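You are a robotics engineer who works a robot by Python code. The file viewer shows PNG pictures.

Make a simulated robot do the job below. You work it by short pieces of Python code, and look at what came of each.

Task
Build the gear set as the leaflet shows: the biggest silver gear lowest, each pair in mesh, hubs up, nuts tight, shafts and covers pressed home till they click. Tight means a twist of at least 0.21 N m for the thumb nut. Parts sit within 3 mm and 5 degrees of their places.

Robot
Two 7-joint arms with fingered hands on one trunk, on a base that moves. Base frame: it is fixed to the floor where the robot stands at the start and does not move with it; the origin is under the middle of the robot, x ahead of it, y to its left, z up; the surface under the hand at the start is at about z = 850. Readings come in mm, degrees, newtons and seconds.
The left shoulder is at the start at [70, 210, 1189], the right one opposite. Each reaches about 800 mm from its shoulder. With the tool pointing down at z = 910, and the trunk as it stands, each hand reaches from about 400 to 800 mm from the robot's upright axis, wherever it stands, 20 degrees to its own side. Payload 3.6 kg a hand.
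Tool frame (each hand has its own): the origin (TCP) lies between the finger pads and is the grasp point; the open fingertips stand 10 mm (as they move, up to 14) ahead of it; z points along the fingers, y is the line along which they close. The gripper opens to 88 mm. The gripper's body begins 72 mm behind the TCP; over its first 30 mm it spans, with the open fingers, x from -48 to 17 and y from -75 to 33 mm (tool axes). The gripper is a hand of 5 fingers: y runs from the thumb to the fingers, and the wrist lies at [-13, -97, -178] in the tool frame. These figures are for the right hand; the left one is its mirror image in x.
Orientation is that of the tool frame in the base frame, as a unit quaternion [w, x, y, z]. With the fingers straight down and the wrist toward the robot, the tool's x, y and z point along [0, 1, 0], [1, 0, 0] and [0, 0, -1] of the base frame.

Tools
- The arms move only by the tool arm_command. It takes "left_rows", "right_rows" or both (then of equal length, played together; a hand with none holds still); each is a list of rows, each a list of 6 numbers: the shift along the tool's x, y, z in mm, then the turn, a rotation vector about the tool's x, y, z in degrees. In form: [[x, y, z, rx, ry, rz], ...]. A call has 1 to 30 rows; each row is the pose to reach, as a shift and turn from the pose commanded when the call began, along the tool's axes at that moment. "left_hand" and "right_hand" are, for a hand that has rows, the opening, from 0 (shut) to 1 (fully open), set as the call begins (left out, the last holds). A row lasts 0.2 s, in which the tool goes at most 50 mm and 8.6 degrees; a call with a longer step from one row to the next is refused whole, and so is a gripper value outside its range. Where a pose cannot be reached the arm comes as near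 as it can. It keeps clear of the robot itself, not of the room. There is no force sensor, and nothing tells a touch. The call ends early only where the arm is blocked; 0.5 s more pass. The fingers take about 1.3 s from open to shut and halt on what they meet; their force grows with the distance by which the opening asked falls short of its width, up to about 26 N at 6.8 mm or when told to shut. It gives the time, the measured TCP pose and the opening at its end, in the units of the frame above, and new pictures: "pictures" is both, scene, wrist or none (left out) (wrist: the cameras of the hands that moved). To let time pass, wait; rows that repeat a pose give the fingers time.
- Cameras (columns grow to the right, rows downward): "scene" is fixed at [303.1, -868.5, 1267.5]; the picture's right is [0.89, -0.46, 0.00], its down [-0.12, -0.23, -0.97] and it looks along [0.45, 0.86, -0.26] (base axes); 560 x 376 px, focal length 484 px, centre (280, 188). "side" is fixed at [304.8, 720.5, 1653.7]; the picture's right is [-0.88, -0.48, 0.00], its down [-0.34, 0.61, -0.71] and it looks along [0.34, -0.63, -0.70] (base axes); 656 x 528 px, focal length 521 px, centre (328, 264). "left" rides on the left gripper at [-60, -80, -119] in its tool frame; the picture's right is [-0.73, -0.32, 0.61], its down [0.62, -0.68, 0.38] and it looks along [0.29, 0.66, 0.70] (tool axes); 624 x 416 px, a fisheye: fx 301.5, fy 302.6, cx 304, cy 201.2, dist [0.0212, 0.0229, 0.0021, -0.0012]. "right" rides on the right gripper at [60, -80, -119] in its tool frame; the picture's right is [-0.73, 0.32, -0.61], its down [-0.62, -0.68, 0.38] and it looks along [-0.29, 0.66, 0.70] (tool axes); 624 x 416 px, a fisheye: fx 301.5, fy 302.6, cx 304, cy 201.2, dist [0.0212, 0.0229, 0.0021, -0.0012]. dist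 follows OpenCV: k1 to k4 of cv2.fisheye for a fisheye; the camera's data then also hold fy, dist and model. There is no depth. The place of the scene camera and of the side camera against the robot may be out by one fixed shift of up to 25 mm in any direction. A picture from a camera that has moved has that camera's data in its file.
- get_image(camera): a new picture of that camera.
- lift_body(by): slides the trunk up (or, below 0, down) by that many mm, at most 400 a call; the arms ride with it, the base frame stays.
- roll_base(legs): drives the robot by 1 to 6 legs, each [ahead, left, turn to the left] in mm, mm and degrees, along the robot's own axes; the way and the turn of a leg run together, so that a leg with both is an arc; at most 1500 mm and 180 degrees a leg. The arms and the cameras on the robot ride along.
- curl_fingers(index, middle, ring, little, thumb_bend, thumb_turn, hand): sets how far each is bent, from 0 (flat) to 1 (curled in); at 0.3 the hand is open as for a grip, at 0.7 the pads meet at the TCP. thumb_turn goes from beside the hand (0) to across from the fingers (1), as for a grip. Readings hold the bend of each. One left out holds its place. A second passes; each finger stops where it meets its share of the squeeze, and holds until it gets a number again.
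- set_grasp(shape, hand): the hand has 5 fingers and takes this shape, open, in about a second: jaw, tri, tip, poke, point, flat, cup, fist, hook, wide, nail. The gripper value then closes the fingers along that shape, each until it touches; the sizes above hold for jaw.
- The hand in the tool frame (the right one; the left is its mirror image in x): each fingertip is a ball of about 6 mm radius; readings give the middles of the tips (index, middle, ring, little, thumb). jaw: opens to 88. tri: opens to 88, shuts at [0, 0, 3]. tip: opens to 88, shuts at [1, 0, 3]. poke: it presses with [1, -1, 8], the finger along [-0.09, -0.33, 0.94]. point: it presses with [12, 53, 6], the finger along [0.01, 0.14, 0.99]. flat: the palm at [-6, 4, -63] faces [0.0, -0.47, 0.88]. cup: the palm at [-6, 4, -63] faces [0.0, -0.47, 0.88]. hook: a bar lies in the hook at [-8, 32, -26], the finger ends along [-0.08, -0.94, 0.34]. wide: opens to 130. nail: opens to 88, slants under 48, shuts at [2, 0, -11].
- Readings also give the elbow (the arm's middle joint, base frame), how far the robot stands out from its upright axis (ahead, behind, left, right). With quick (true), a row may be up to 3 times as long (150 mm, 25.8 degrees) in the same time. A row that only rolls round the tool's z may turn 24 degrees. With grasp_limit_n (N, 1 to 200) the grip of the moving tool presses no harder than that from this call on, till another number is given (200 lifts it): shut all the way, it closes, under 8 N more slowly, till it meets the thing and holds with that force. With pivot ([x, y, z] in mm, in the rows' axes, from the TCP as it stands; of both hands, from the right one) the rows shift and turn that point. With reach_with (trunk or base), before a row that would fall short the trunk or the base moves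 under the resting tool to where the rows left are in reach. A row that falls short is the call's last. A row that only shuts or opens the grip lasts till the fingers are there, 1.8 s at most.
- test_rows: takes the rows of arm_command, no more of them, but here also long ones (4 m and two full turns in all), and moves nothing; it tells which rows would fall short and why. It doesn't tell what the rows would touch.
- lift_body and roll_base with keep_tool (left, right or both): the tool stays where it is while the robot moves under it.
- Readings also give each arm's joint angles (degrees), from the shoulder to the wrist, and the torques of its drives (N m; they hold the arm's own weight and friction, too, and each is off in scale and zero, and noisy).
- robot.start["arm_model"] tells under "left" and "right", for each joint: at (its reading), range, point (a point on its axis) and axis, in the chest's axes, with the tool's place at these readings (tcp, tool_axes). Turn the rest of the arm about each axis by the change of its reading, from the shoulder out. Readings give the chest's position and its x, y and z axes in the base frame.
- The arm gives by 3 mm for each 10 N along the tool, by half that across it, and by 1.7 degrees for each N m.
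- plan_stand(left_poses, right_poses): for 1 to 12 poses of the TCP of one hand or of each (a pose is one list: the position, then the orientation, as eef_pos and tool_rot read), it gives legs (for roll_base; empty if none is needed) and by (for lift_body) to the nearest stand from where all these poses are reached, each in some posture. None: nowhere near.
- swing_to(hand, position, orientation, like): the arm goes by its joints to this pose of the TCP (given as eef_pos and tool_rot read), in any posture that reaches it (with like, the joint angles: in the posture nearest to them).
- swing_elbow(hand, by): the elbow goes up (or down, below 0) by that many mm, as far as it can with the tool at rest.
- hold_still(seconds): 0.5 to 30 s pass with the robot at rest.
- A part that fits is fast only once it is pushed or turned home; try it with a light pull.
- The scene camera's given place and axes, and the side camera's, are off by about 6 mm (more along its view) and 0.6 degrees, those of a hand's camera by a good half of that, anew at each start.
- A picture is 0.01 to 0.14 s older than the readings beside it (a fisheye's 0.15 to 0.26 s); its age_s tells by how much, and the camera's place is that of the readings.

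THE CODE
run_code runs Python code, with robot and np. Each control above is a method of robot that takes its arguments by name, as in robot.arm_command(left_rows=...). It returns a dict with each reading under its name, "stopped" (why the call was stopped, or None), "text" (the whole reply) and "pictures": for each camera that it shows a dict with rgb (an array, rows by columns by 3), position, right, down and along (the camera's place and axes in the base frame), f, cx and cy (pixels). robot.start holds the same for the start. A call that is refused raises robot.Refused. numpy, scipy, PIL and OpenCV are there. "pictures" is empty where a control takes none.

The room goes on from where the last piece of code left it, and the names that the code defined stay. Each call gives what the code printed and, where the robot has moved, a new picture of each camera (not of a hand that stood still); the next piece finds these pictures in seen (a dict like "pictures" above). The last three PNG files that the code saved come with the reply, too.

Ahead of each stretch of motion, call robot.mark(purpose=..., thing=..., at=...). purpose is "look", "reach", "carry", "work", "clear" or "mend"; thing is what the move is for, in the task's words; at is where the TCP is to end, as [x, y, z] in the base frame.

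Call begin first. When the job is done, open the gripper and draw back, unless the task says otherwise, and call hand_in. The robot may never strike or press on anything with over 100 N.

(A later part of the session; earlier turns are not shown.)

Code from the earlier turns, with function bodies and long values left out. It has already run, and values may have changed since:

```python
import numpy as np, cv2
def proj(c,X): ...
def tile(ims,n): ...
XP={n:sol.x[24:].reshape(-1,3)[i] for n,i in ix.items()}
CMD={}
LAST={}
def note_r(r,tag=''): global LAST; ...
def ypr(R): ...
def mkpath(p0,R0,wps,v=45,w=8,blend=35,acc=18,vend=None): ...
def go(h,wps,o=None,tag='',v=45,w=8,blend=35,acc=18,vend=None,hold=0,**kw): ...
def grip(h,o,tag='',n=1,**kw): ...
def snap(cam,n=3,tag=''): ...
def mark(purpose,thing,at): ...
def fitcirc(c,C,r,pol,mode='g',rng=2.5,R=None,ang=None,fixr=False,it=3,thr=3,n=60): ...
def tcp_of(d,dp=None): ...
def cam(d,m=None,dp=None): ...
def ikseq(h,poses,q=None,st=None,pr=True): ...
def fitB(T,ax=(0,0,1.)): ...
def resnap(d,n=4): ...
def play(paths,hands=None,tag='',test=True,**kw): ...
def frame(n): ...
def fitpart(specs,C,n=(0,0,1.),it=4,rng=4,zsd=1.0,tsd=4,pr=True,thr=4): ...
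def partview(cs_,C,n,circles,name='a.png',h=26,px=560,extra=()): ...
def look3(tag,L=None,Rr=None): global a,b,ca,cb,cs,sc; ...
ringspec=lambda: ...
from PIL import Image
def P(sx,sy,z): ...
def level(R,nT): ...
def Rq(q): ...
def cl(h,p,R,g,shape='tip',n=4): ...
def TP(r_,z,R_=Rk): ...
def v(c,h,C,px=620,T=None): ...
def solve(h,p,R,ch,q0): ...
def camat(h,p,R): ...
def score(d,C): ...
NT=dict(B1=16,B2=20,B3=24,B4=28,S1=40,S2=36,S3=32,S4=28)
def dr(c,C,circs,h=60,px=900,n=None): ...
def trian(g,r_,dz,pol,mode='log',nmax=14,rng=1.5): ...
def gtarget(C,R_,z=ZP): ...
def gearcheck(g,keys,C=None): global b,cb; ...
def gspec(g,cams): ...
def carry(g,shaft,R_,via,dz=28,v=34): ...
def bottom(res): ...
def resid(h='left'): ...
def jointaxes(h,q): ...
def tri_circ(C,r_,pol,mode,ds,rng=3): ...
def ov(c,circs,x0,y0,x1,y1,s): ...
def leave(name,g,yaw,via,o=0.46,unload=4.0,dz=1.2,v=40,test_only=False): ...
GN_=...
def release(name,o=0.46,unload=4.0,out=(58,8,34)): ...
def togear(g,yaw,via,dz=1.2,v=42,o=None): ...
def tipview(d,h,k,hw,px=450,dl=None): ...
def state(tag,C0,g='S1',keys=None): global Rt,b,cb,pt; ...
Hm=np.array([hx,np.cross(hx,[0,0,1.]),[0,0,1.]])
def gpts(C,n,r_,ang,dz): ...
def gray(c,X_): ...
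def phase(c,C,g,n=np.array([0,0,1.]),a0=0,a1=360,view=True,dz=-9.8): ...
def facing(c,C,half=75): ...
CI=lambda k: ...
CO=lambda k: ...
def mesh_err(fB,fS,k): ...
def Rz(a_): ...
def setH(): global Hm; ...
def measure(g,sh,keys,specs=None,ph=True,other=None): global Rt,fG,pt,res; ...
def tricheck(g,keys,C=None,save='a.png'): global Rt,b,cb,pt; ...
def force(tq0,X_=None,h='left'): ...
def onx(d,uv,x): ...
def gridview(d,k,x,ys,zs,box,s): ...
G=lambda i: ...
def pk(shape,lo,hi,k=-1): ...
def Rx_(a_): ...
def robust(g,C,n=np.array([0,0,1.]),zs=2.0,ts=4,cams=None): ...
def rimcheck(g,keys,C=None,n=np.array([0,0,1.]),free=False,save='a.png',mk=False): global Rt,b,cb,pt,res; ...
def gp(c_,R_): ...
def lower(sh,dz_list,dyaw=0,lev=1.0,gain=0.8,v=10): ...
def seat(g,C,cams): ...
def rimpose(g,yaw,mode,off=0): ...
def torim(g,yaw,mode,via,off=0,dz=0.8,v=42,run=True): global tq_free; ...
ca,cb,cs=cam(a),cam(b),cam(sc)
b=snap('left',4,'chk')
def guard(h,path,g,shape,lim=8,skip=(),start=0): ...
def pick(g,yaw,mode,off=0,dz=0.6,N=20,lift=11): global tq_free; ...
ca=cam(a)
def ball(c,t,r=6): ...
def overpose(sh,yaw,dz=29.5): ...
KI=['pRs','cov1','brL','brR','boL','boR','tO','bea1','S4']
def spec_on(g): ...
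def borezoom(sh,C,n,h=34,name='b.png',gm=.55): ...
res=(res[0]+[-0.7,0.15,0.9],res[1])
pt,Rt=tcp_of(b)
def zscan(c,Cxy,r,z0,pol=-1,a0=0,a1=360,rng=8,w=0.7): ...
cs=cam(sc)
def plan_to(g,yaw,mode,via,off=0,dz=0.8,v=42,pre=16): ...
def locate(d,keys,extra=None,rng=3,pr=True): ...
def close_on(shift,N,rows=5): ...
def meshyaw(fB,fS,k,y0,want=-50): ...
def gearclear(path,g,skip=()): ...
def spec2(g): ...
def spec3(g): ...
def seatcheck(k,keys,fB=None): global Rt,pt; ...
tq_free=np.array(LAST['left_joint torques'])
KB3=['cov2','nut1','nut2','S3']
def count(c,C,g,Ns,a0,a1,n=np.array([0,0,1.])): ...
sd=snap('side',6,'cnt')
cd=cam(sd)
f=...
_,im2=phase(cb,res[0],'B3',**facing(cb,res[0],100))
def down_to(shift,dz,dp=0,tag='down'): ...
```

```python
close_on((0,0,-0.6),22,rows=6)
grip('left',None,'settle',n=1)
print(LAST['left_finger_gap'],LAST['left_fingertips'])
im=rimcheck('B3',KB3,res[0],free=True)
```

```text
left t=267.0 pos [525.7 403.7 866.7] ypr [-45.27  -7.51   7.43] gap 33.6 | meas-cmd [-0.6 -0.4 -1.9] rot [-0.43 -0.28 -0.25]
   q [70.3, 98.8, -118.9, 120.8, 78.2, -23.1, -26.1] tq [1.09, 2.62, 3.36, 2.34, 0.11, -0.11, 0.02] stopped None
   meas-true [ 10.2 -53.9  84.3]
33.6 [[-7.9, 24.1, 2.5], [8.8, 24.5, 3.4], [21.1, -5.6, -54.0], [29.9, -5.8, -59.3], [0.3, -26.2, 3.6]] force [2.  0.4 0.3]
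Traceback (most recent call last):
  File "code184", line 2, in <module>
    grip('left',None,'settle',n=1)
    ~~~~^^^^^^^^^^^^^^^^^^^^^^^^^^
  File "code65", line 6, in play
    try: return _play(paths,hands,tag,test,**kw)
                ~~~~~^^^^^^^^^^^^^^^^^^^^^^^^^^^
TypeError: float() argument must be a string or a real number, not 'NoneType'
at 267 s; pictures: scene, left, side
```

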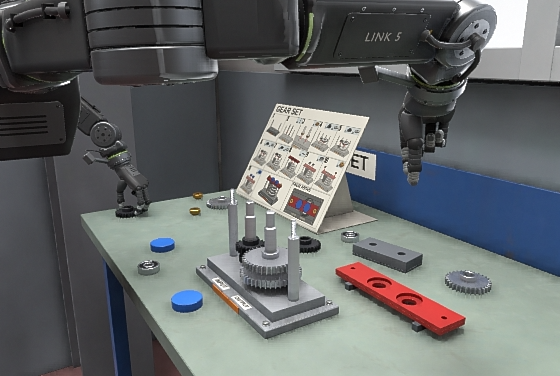

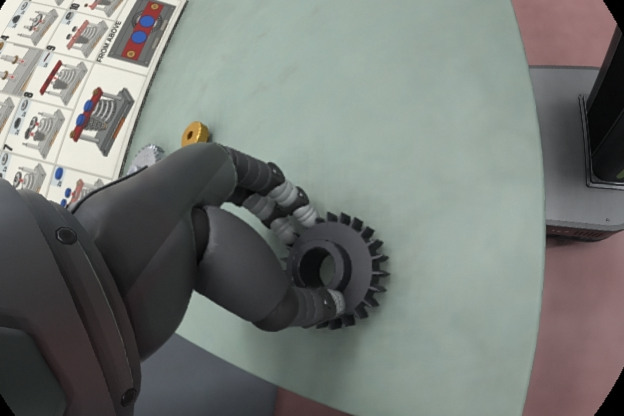

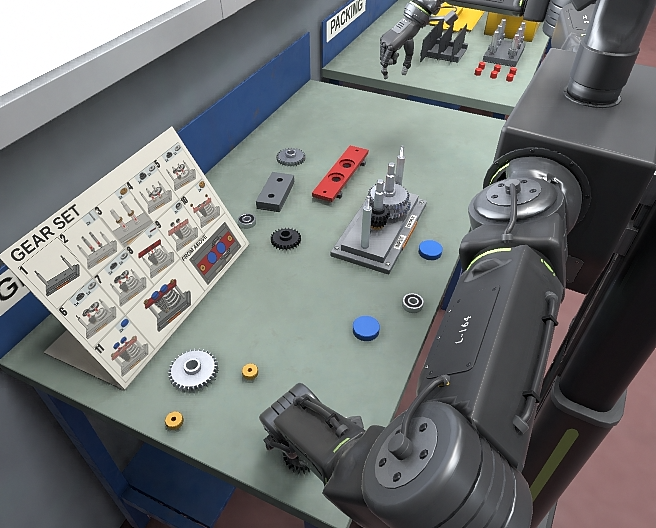

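```python
p0,R0=CMD['left']
mark('carry',GN_['B3'],XP['tI']+[0,0,25])
go('left',[(p0+[0,0,15],R0)],None,'lift',v=8,acc=4)
print(LAST['left_fingertips'])
im=rimcheck('B3',KB3,XP['B3']+[0,0,13],free=True)
```

```text
left t=268.1 pos [526.3 404.6 880.8] ypr [-45.22  -7.65   7.74] gap 32.0 | meas-cmd [-0.   0.5 -2.8] rot [-0.1  -0.14 -0.22]
   q [70.8, 101.0, -116.7, 122.9, 79.4, -26.1, -27.0] tq [2.35, 3.28, 5.11, 2.6, 0.15, 0.22, 0.0] stopped None
   meas-true [ 10.1 -52.3  83.4]
[[-7.8, 25.1, 3.6], [7.7, 23.7, 3.3], [21.5, -4.2, -54.8], [31.2, -4.9, -60.7], [0.3, -23.7, 1.5]]
locate left ['nut1'] dp [-0.02  0.24 -0.16  0.01  0.02  0.02] max res px 0.08 tcp [526.34 404.86 880.85] [-45.23  -7.65   7.75]
part [520.21 405.68 884.44] tilt [ 0.38 -0.58] inliers [57, 23, 14, 30] bias [-0.05  0.58 -1.1   0.01]
in tool [-3.77 -5.48 -2.6 ] n [-0.1  0.7] | tips (r,x,h over bottom) [(29.1, -4.1, 8.5), (29.8, 11.4, 9.0), (27.6, 25.2, 71.1), (36.8, 34.9, 77.0), (19.1, 4.1, 19.2)] gap 32.0 vis-cmd [-0.   0.8 -2.7]
at 268 s; pictures: scene, left, side, a.png
```

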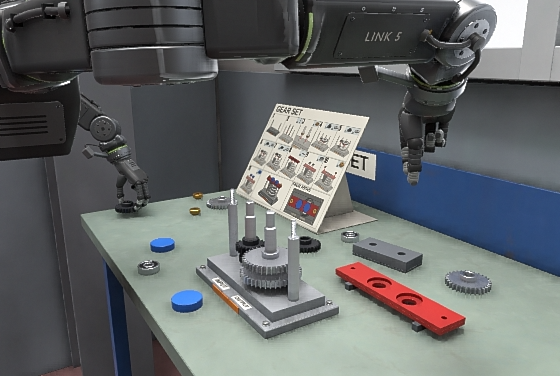

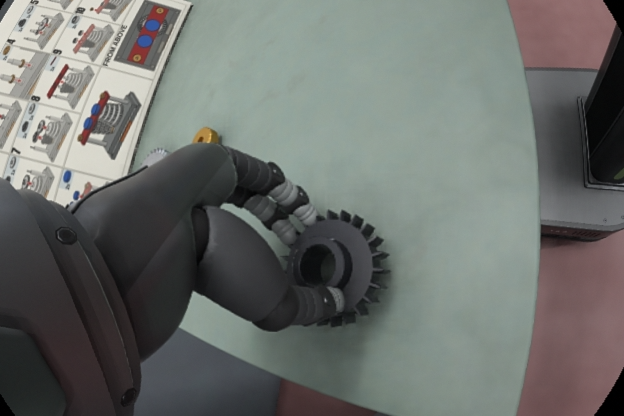

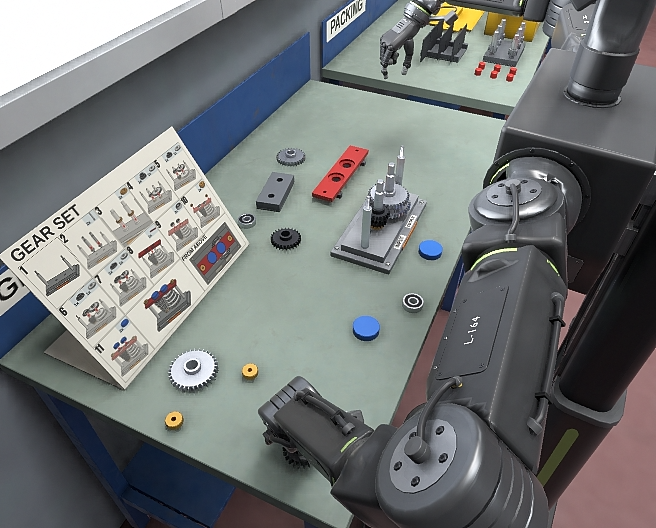

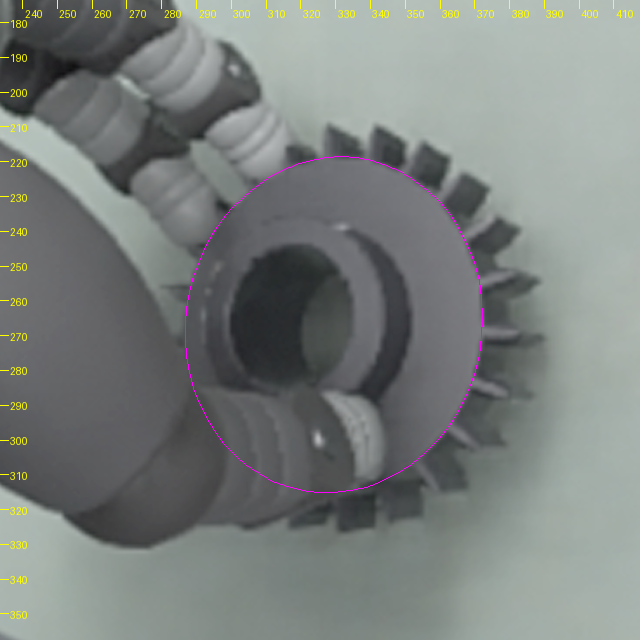

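```python
b_old=b; g_old=Rt.T@(res[0]-pt)
r_=robot.hold_still(seconds=1.2); note_r(r_) if 'note_r' in globals() else None
print(r_['left_finger_gap'],r_['left_fingertips'])
im=rimcheck('B3',KB3,res[0],res[1],free=True,save=None)
print((Rt.T@(res[0]-pt)-g_old).round(2))
A_=np.array(b_old['rgb'],float)[200:340,260:410]; B_=np.array(b['rgb'],float)[200:340,260:410]
print(cv2.phaseCorrelate(A_.mean(2)[40:110,40:130],B_.mean(2)[40:110,40:130]))
D=np.clip(128+3*(B_-A_),0,255).astype('uint8')
tile([Image.fromarray((255*(B_/255)**.6).astype('uint8')).resize((750,700),Image.LANCZOS),Image.fromarray(D).resize((750,700),Image.LANCZOS)],2).save('a.png')
```

```text
31.7 [[-8.6, 24.6, 2.7], [7.7, 23.7, 3.3], [21.5, -4.2, -54.8], [31.2, -4.9, -60.7], [-0.1, -25.0, 2.6]]
locate left ['nut1'] dp [ 0.39  0.34  0.46 -0.02 -0.05  0.06] max res px 0.2 tcp [526.73 404.88 881.57] [-45.19  -7.66   7.68]
part [520.2  405.65 885.64] tilt [ 0.83 -1.03] inliers [59, 25, 23, 30] bias [-0.17  0.53 -1.01  0.03]
in tool [-4.09 -5.83 -3.02] n [-0.1  1.3] | tips (r,x,h over bottom) [(29.2, -4.6, 9.3), (30.2, 11.7, 8.8), (28.0, 25.6, 70.7), (37.2, 35.3, 76.6), (20.3, 4.1, 17.6)] gap 31.7 vis-cmd [ 0.4  0.8 -2. ]
[-0.32 -0.34 -0.42]
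((0.28147165855418876, 0.3387500319983232), 1.0049545166134017)
at 269 s; pictures: scene, side, a.png
```

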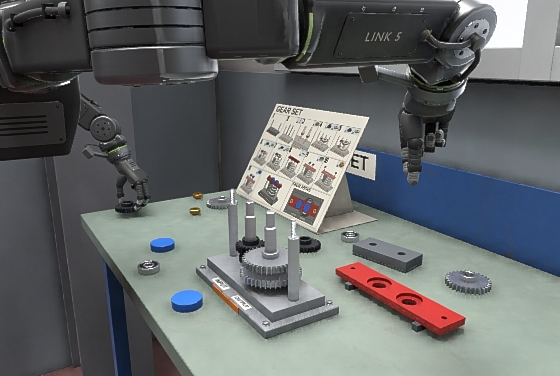

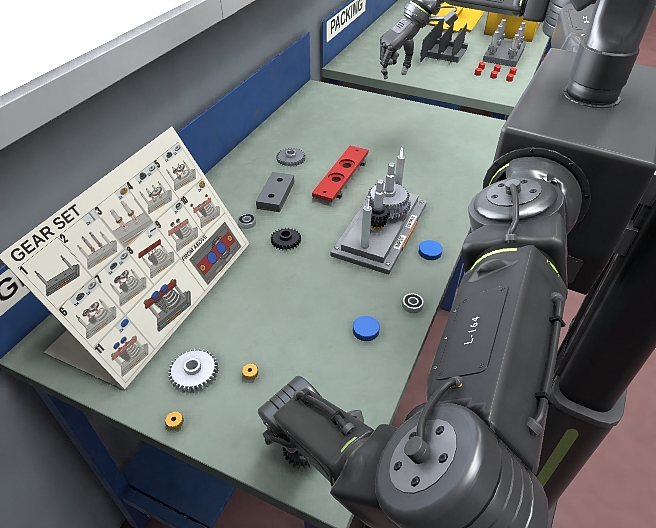

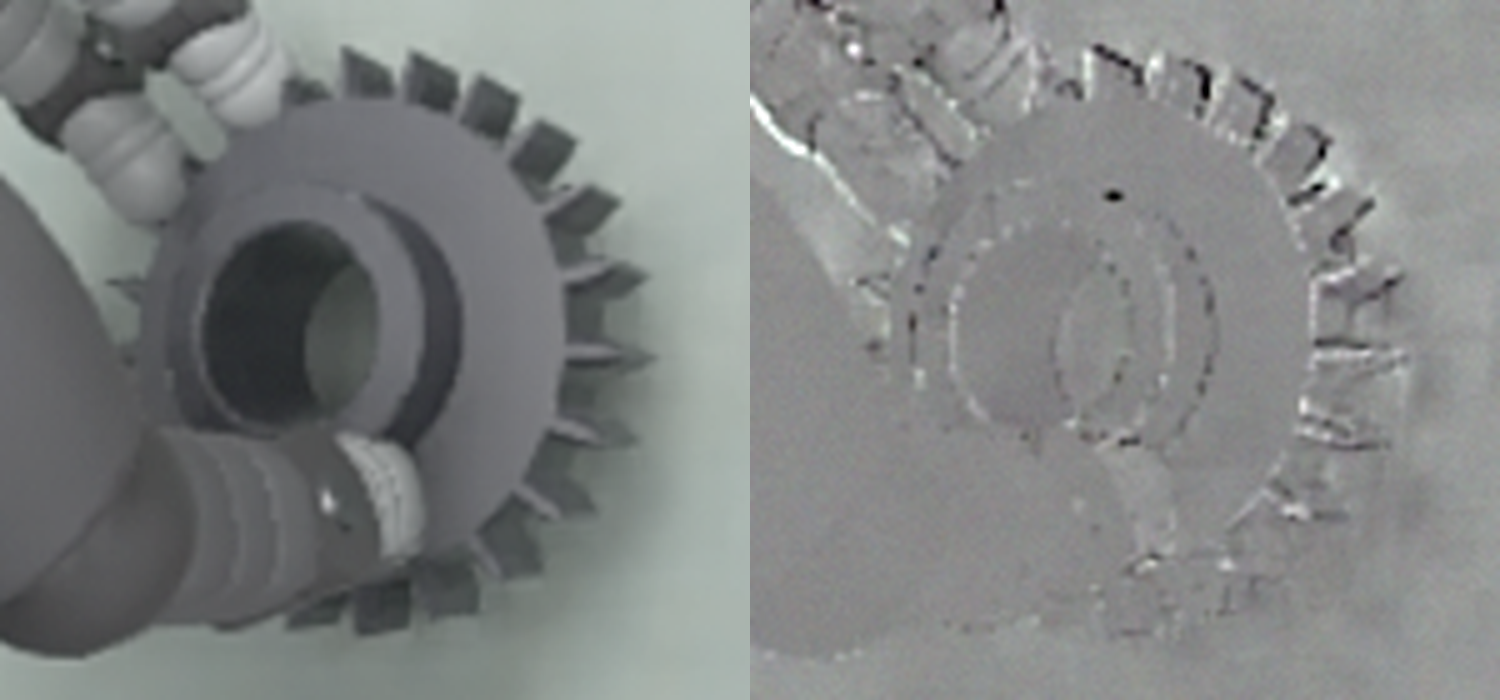

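```python
GT=Rt.T@(res[0]-pt); GN=Rt.T@res[1]
pe,Re=overpose('I',-48,32); print(pe,ypr(Re))
p0,R0=CMD['left']
path=mkpath(p0,R0,[(np.array([540,385,912.]),Re),(np.array([630,190,950.]),Re),(np.array([650,50,1052.]),Re),(pe+[2,25,14],Re),(pe,Re)],v=36,acc=6,blend=45)
print(len(path),gearclear(path,'B3'))
guard('left',path,25,'tri',12); assert gearclear(path,'B3')[0][1]>9
ikseq('left',path[::4]+[path[-1]]);
XP['B3_0']=XP.pop('B3')
mark('carry',GN_['B3'],pe)
play({'left':path},None,'carry B3')
print(LAST['left_fingertips'])
measure('B3','I',KI,ph=False)
```

```text
[ 644.70626848 -124.277148   1039.61159759] [-48.          -6.50163686   6.98012015]
22 [('shItip', 10.6), ('studL', 17.4), ('shOtip', 33.2), ('shI', 37.6)]
clear [('table', np.float64(21.9), 0, [7.0, 25.0, 3.0]), ('shItip', np.float64(24.5), 20, [-7.0, 25.0, 3.0]), ('studL', np.float64(30.3), 16, [-7.0, 25.0, 3.0]), ('shOtip', np.float64(39.8), 21, [-7.0, 25.0, 3.0])]
    [529. 401. 888.] [  71.  101. -116.  124.   79.  -28.  -26.] err 0.0 margin 20.0 elbow [ 289.  545. 1268.] wrist [ 494.  454. 1081.]
    [562. 338. 921.] [  75.   95. -112.  131.   69.  -35.   -9.] err 0.0 margin 13.0 elbow [ 323.  547. 1259.] wrist [ 527.  396. 1113.]
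    [620. 211. 947.] [  76.   69. -104.  133.   55.  -49.   26.] err 0.0 margin 11.0 elbow [ 455.  514. 1229.] wrist [ 585.  268. 1139.]
    [ 644.   94. 1020.] [ 84.  46. -96. 130.  62. -63.  43.] err 0.0 margin 14.0 elbow [ 558.  438. 1244.] wrist [ 609.  151. 1212.]
    [ 648.  -39. 1053.] [ 87.  19. -93. 116.  65. -71.  54.] err 0.0 margin 10.0 elbow [ 623.  311. 1256.] wrist [ 614.   19. 1244.]
    [ 645. -119. 1043.] [ 86.   4. -93. 103.  63. -71.  56.] err 0.0 margin 10.0 elbow [ 631.  230. 1248.] wrist [ 611.  -61. 1234.]
    [ 645. -124. 1040.] [ 86.   3. -93. 102.  63. -71.  56.] err 0.0 margin 10.0 elbow [ 631.  225. 1247.] wrist [ 610.  -66. 1231.]
left t=274.8 pos [ 645.1 -125.8 1040.1] ypr [-48.05  -6.24   6.68] gap 31.7 | meas-cmd [ 0.4 -1.5  0.5] rot [-0.31 -0.26 -0.05]
   q [89.1, 3.4, -96.9, 104.0, 63.5, -67.4, 59.1] tq [12.98, -0.52, 7.54, 1.03, -0.36, 0.18, 0.06] stopped None
   meas-true [ 10.8 -46.4 116.6]
[[-7.6, 24.3, 3.0], [7.5, 22.9, 2.8], [21.5, -4.2, -54.8], [31.2, -4.9, -60.7], [-2.7, -24.9, 1.8]]
locate right ['brL', 'brR', 'boL', 'boR', 'rkA', 'rkB', 'S4', 'B4', 'cov1', 'bea2', 'bea1'] dp [0.1  0.13 0.75 0.06 0.11 0.04] max res px 0.34 tcp [ 738.09 -408.89 1110.08] [55.03 -0.1   0.21]
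locate left ['pRs', 'cov1', 'brR', 'boL', 'boR', 'tO', 'S4'] dp [-0.07  0.26  0.24 -0.01 -0.03  0.09] max res px 0.25 tcp [ 644.95 -125.16 1039.68] [-47.94  -6.15   6.65]
part [ 637.36 -125.23 1043.4 ] tilt [ 1.14 -0.16] inliers [32, 25, 27, 26] bias [ 0.34  0.35 -0.05 -0.01]
top [-0.81 -2.12 31.83] bottom [-1.21 -2.06 11.84] tilt [ 1.14 -0.16] in tool [-5.69 -5.56 -2.87] gap 31.7 resid [ 0.4 -1.5  0.5]
at 275 s; pictures: scene, left, side, a.png
```

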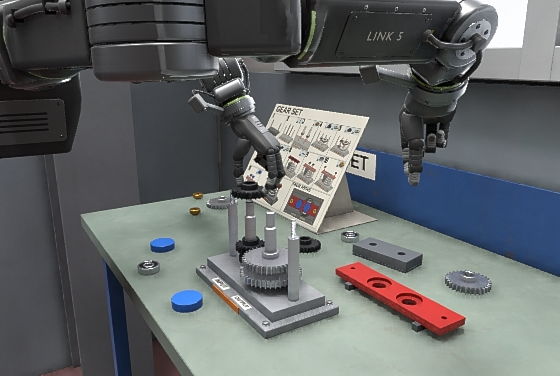

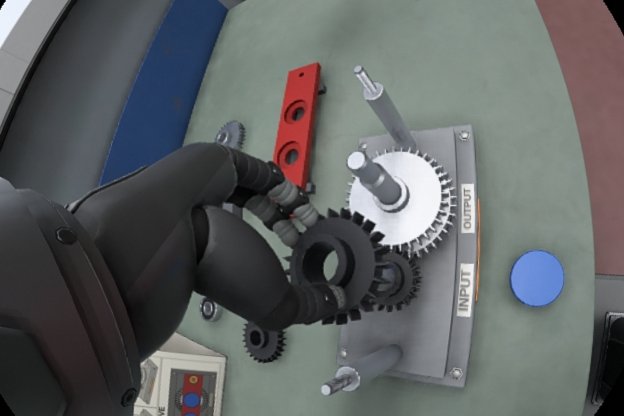

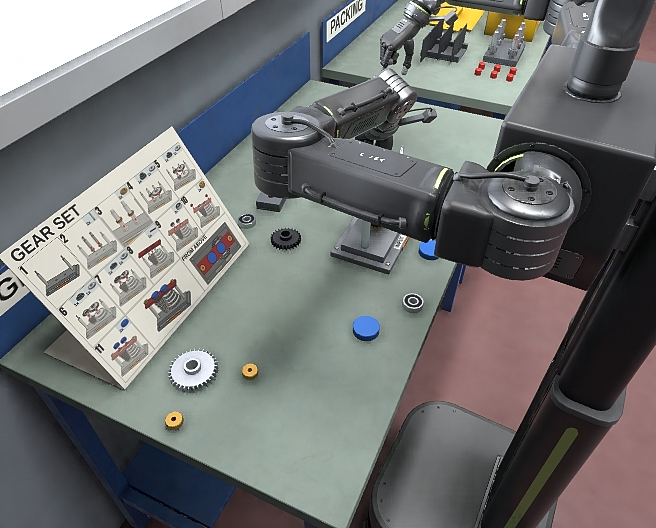

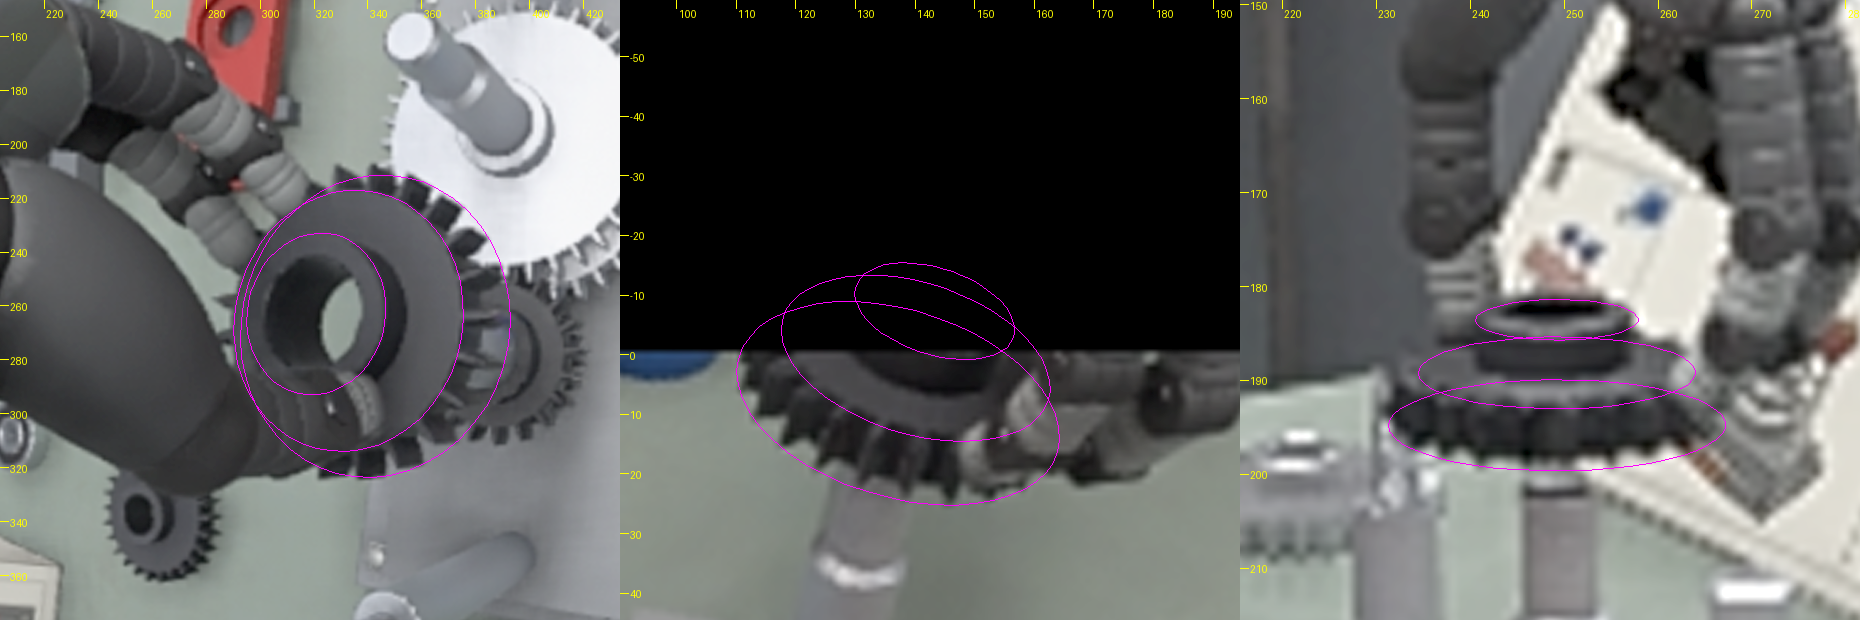

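```python
res=(res[0]+[-0.6,-0.1,0.5],res[1])
GT=Rt.T@(res[0]-pt); GN=Rt.T@res[1]
tq_free=np.array(LAST['left_joint torques'])
mark('carry',GN_['B3'],XP['tI']+[6,0,-50])
lower('I',[-1],gain=0.8,lev=0.6)
print('force',force(tq_free),LAST['left_fingertips'])
measure('B3','I',KI,specs=lambda:spec_on('B3')()+[(ca,25.6,-9.8,-1,'log',1)],ph=False)
borezoom('I',*res)
```

```text
left t=276.5 pos [ 646.8 -122.1 1006.3] ypr [-47.9   -5.37   6.64] gap 31.7 | meas-cmd [ 0.9  0.4 -0.1] rot [-0.05 -0.24  0.  ]
   q [85.7, 3.4, -100.0, 103.4, 58.1, -65.5, 60.4] tq [12.11, -0.82, 7.38, 0.93, -0.37, 0.29, 0.01] stopped None
   meas-true [ 12.7 -46.  115.9]
force [-0.2  1.2  2. ] [[-7.6, 24.3, 3.0], [7.5, 22.9, 2.8], [21.5, -4.2, -54.8], [31.2, -4.9, -60.7], [-0.8, -23.7, 2.2]]
locate right ['brL', 'brR', 'boL', 'boR', 'rkA', 'rkB', 'S4', 'B4', 'cov1', 'bea2', 'bea1'] dp [0.12 0.1  0.85 0.05 0.11 0.04] max res px 0.33 tcp [ 738.01 -408.82 1110.18] [55.03 -0.09  0.19]
locate left ['pRs', 'cov1', 'brR', 'boL', 'boR', 'tO'] dp [-1.36  0.48  0.35  0.03 -0.01  0.03] max res px 0.28 tcp [ 645.55 -122.19 1006.46] [-47.85  -5.35   6.62]
part [ 637.82 -121.72 1011.42] tilt [ 0.53 -0.13] inliers [30, 24, 28, 27] bias [ 0.01  0.66 -0.08 -0.16]
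top [-0.34  1.39 -0.14] bottom [ -0.52   1.44 -20.14] tilt [ 0.53 -0.13] in tool [-5.39 -6.2  -4.13] gap 31.7 resid [ 0.9  0.4 -0.1]
at 276 s; pictures: scene, left, side, a.png, b.png
```

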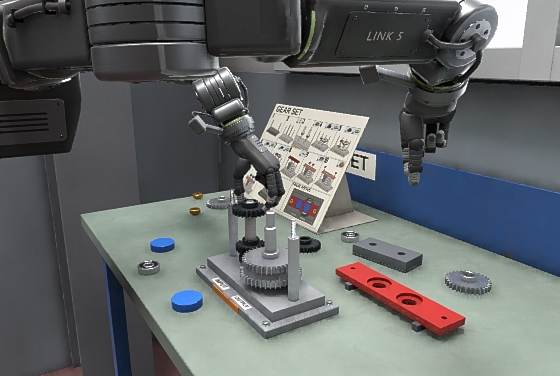

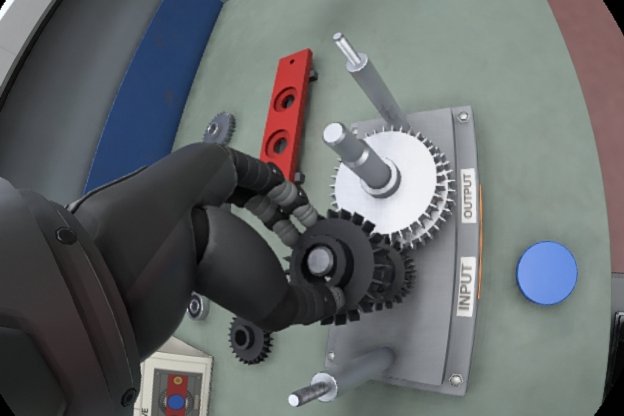

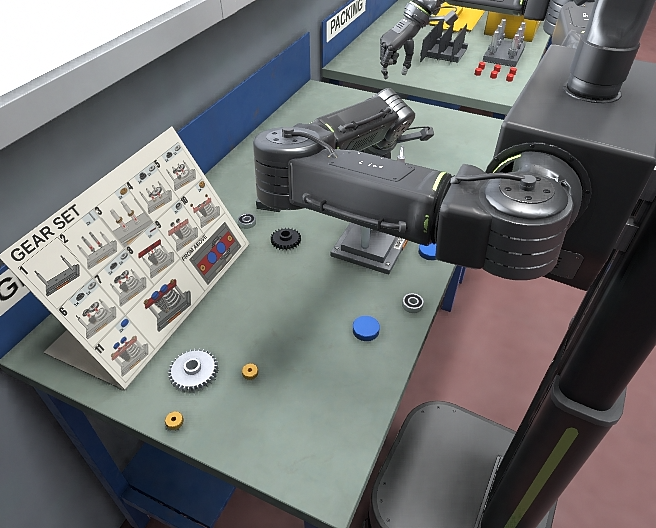

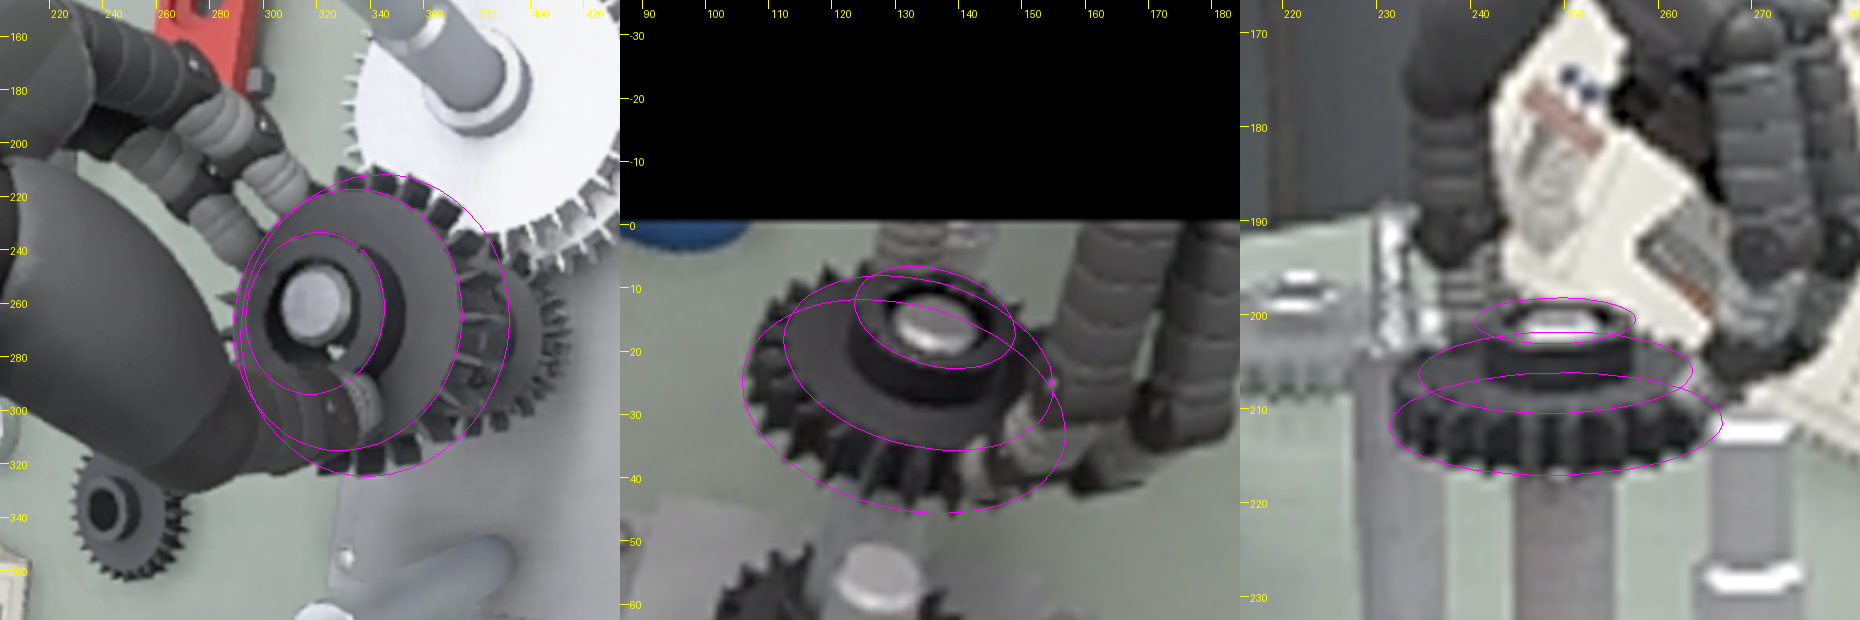

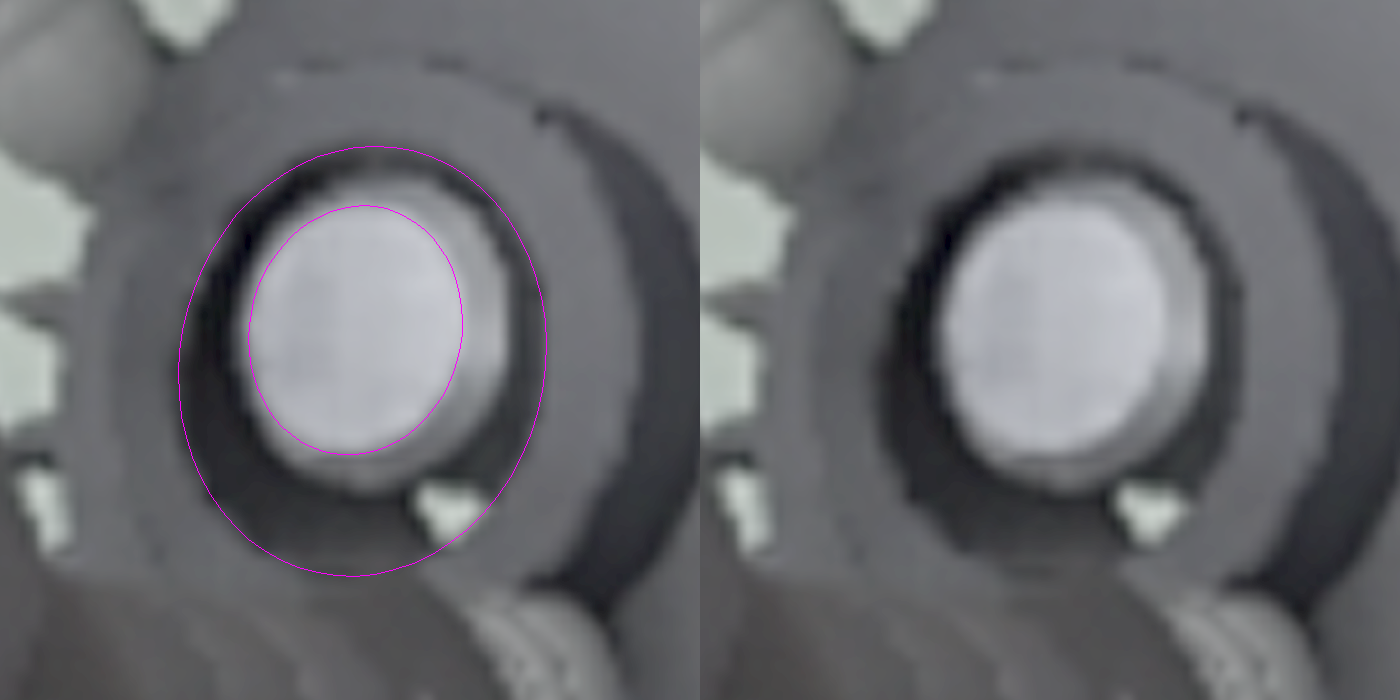

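```python
GT=Rt.T@(res[0]-pt); GN=Rt.T@res[1]
lower('I',[-3.5,-45],gain=0.75,lev=0.5,v=10)
print('force',force(tq_free),'resid',resid().round(1),LAST['left_fingertips'])
measure('B3','I',KI,specs=lambda:[(cb,14.6,0,-1,'log',0),(cb,25.6,-9.8,-1,'log',0),(ca,25.6,-9.8,-1,'log',1)],ph=False)
print(cl('left',pt,Rt,25,'tri',5),cl('left',pt,Rt,38,'tri',5))
```

```text
left t=278.2 pos [ 645.1 -123.9  962.7] ypr [-47.78  -4.93   6.44] gap 31.7 | meas-cmd [-1.1 -0.3  1.1] rot [-0.15 -0.29  0.09]
   q [81.7, 2.4, -104.1, 100.8, 52.4, -62.1, 62.1] tq [12.85, -2.16, 6.91, 1.37, -0.45, 0.26, 0.09] stopped None
   meas-true [ 12.6 -48.8 117.1]
force [0.1 1.4 1.4] resid [-1.1 -0.3  1.1] [[-7.6, 24.3, 3.0], [7.5, 22.9, 2.8], [21.5, -4.2, -54.8], [31.2, -4.9, -60.7], [-0.8, -23.7, 2.2]]
locate right ['brL', 'brR', 'boL', 'boR', 'rkA', 'rkB', 'S4', 'B4', 'cov1', 'bea2', 'bea1'] dp [0.1  0.11 0.63 0.06 0.13 0.05] max res px 0.48 tcp [ 738.1  -408.85 1109.96] [55.04 -0.11  0.21]
locate left ['pRs', 'cov1', 'brR', 'boL', 'boR', 'tO', 'S4'] dp [-0.14  0.45  1.33 -0.   -0.03  0.03] max res px 0.27 tcp [ 645.39 -123.41  963.76] [-47.78  -4.92   6.43]
part [ 637.36 -123.24  968.81] tilt [-0.92 -0.13] inliers [22, 33, 20] bias [ 0.07 -0.42 -0.52]
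top [ -0.81  -0.13 -42.76] bottom [ -0.49  -0.08 -62.76] tilt [-0.92 -0.13] in tool [-5.78 -6.18 -4.29] gap 31.7 resid [-1.1 -0.3  1.1]
[('shI', 4.5, [-0.0, -25.0, 3.0]), ('shItip', 4.7, [-0.0, -35.0, -49.0]), ('S2', 18.6, [-7.0, 25.0, 3.0]), ('B2', 18.6, [-7.0, 25.0, 3.0]), ('shO', 24.6, [-8.0, 36.0, -28.0])] [('shItip', 8.5, [-0.0, -37.0, -57.0]), ('shI', 14.1, [21.0, 4.0, -29.0]), ('S2', 16.7, [-7.0, 38.0, 3.0]), ('B2', 21.1, [-7.0, 38.0, 3.0]), ('shO', 23.5, [-8.0, 43.0, -28.0])]
at 278 s; pictures: scene, left, side, a.png
```

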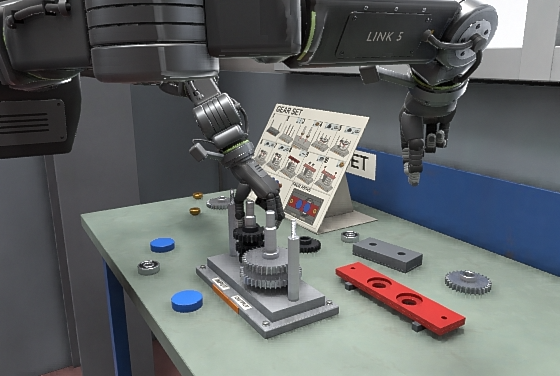

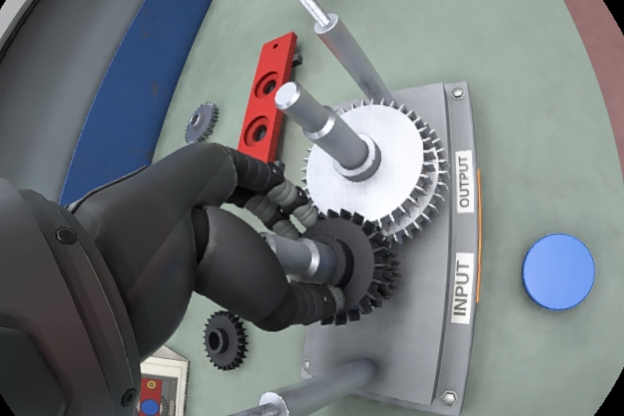

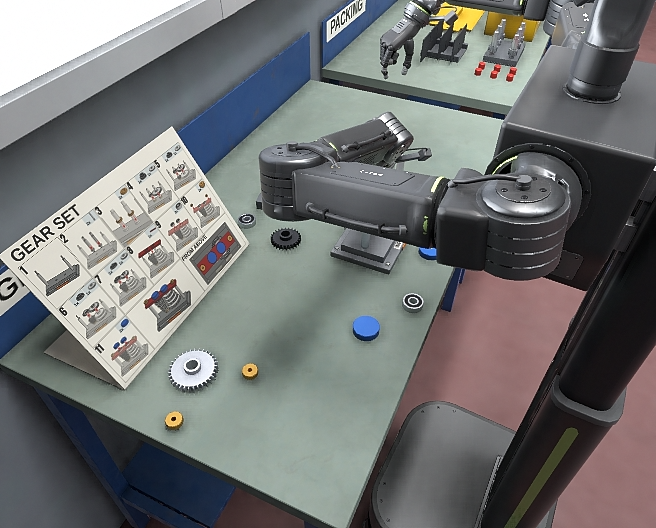

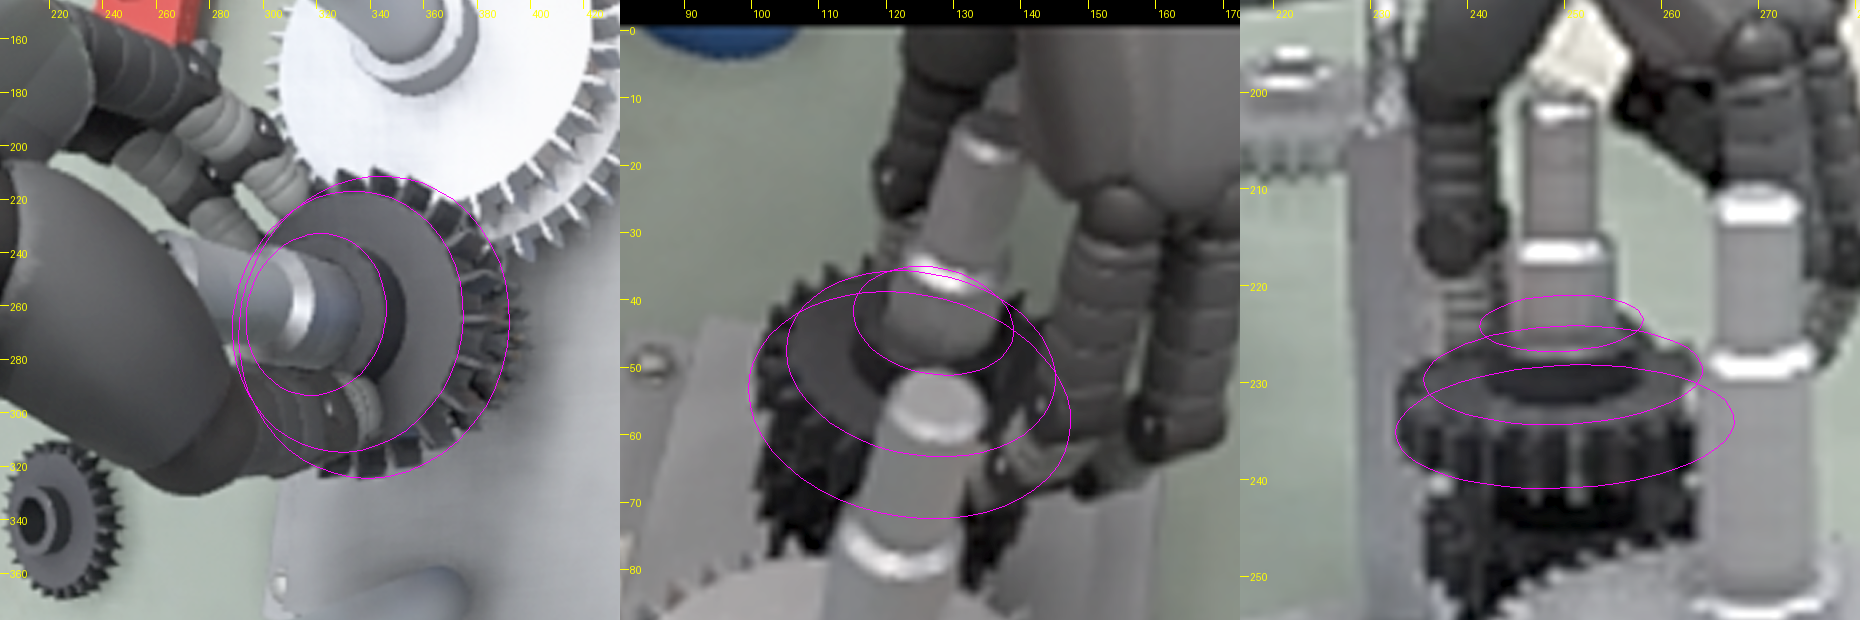

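```python
p0,R0=CMD['left']
mark('clear',GN_['B3'],p0+[0,0,80])
play({'left':[(p0+[0,0,-2.5],R0),(p0+[0,0,-2.5],R0)]},{'left':0.80},'release')
look3('B3seat',L=KI); pt,Rt=tcp_of(b)
r_=seat('B3',CI(2),[cb,ca])
fB3,im=phase(cb,CI(2),'B3',**facing(cb,CI(2),70))
fB3b,im2=phase(ca,CI(2),'B3',**facing(ca,CI(2),85))
tile([im,im2],2).save('b.png')
partview([cb,ca,cs],CI(2),np.array([0,0,1.]),[(15,0),(25.6,-9.8),(31.25,-22)],'a.png',h=50,px=620)
```

```text
left t=279.3 pos [ 645.7 -124.2  960.2] ypr [-47.78  -4.93   6.44] gap 62.8 | meas-cmd [-0.5 -0.6  1.1] rot [-0.15 -0.29  0.09]
   q [81.3, 2.3, -104.4, 100.5, 52.1, -61.9, 62.1] tq [11.4, -1.97, 6.42, 1.52, -0.33, 0.07, 0.03] stopped None
   meas-true [ 13.3 -49.2 117.1]
locate right ['brL', 'brR', 'boL', 'boR', 'rkA', 'rkB', 'S4', 'B4', 'cov1', 'bea2', 'bea1'] dp [0.16 0.18 0.83 0.06 0.11 0.05] max res px 0.44 tcp [ 738.05 -408.83 1110.05] [55.03 -0.09  0.21]
locate left ['pRs', 'cov1', 'brR', 'boL', 'boR', 'tO'] dp [-0.12  0.32  0.14 -0.03 -0.02  0.01] max res px 0.17 tcp [ 645.72 -123.53  959.62] [-47.78  -4.92   6.4 ]
part [ 637.62 -122.93  964.25] tilt [-1.51  0.78] inliers [32, 21, 30] bias [-0.51 -0.1   0.04]
B3 off seat [-0.49  0.19 -0.1 ]
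B3 phase 14.09 pitch 15.65 score 1.81
B3 phase 15.13 pitch 15.65 score 0.54
at 279 s; pictures: scene, left, side, b.png, a.png
```

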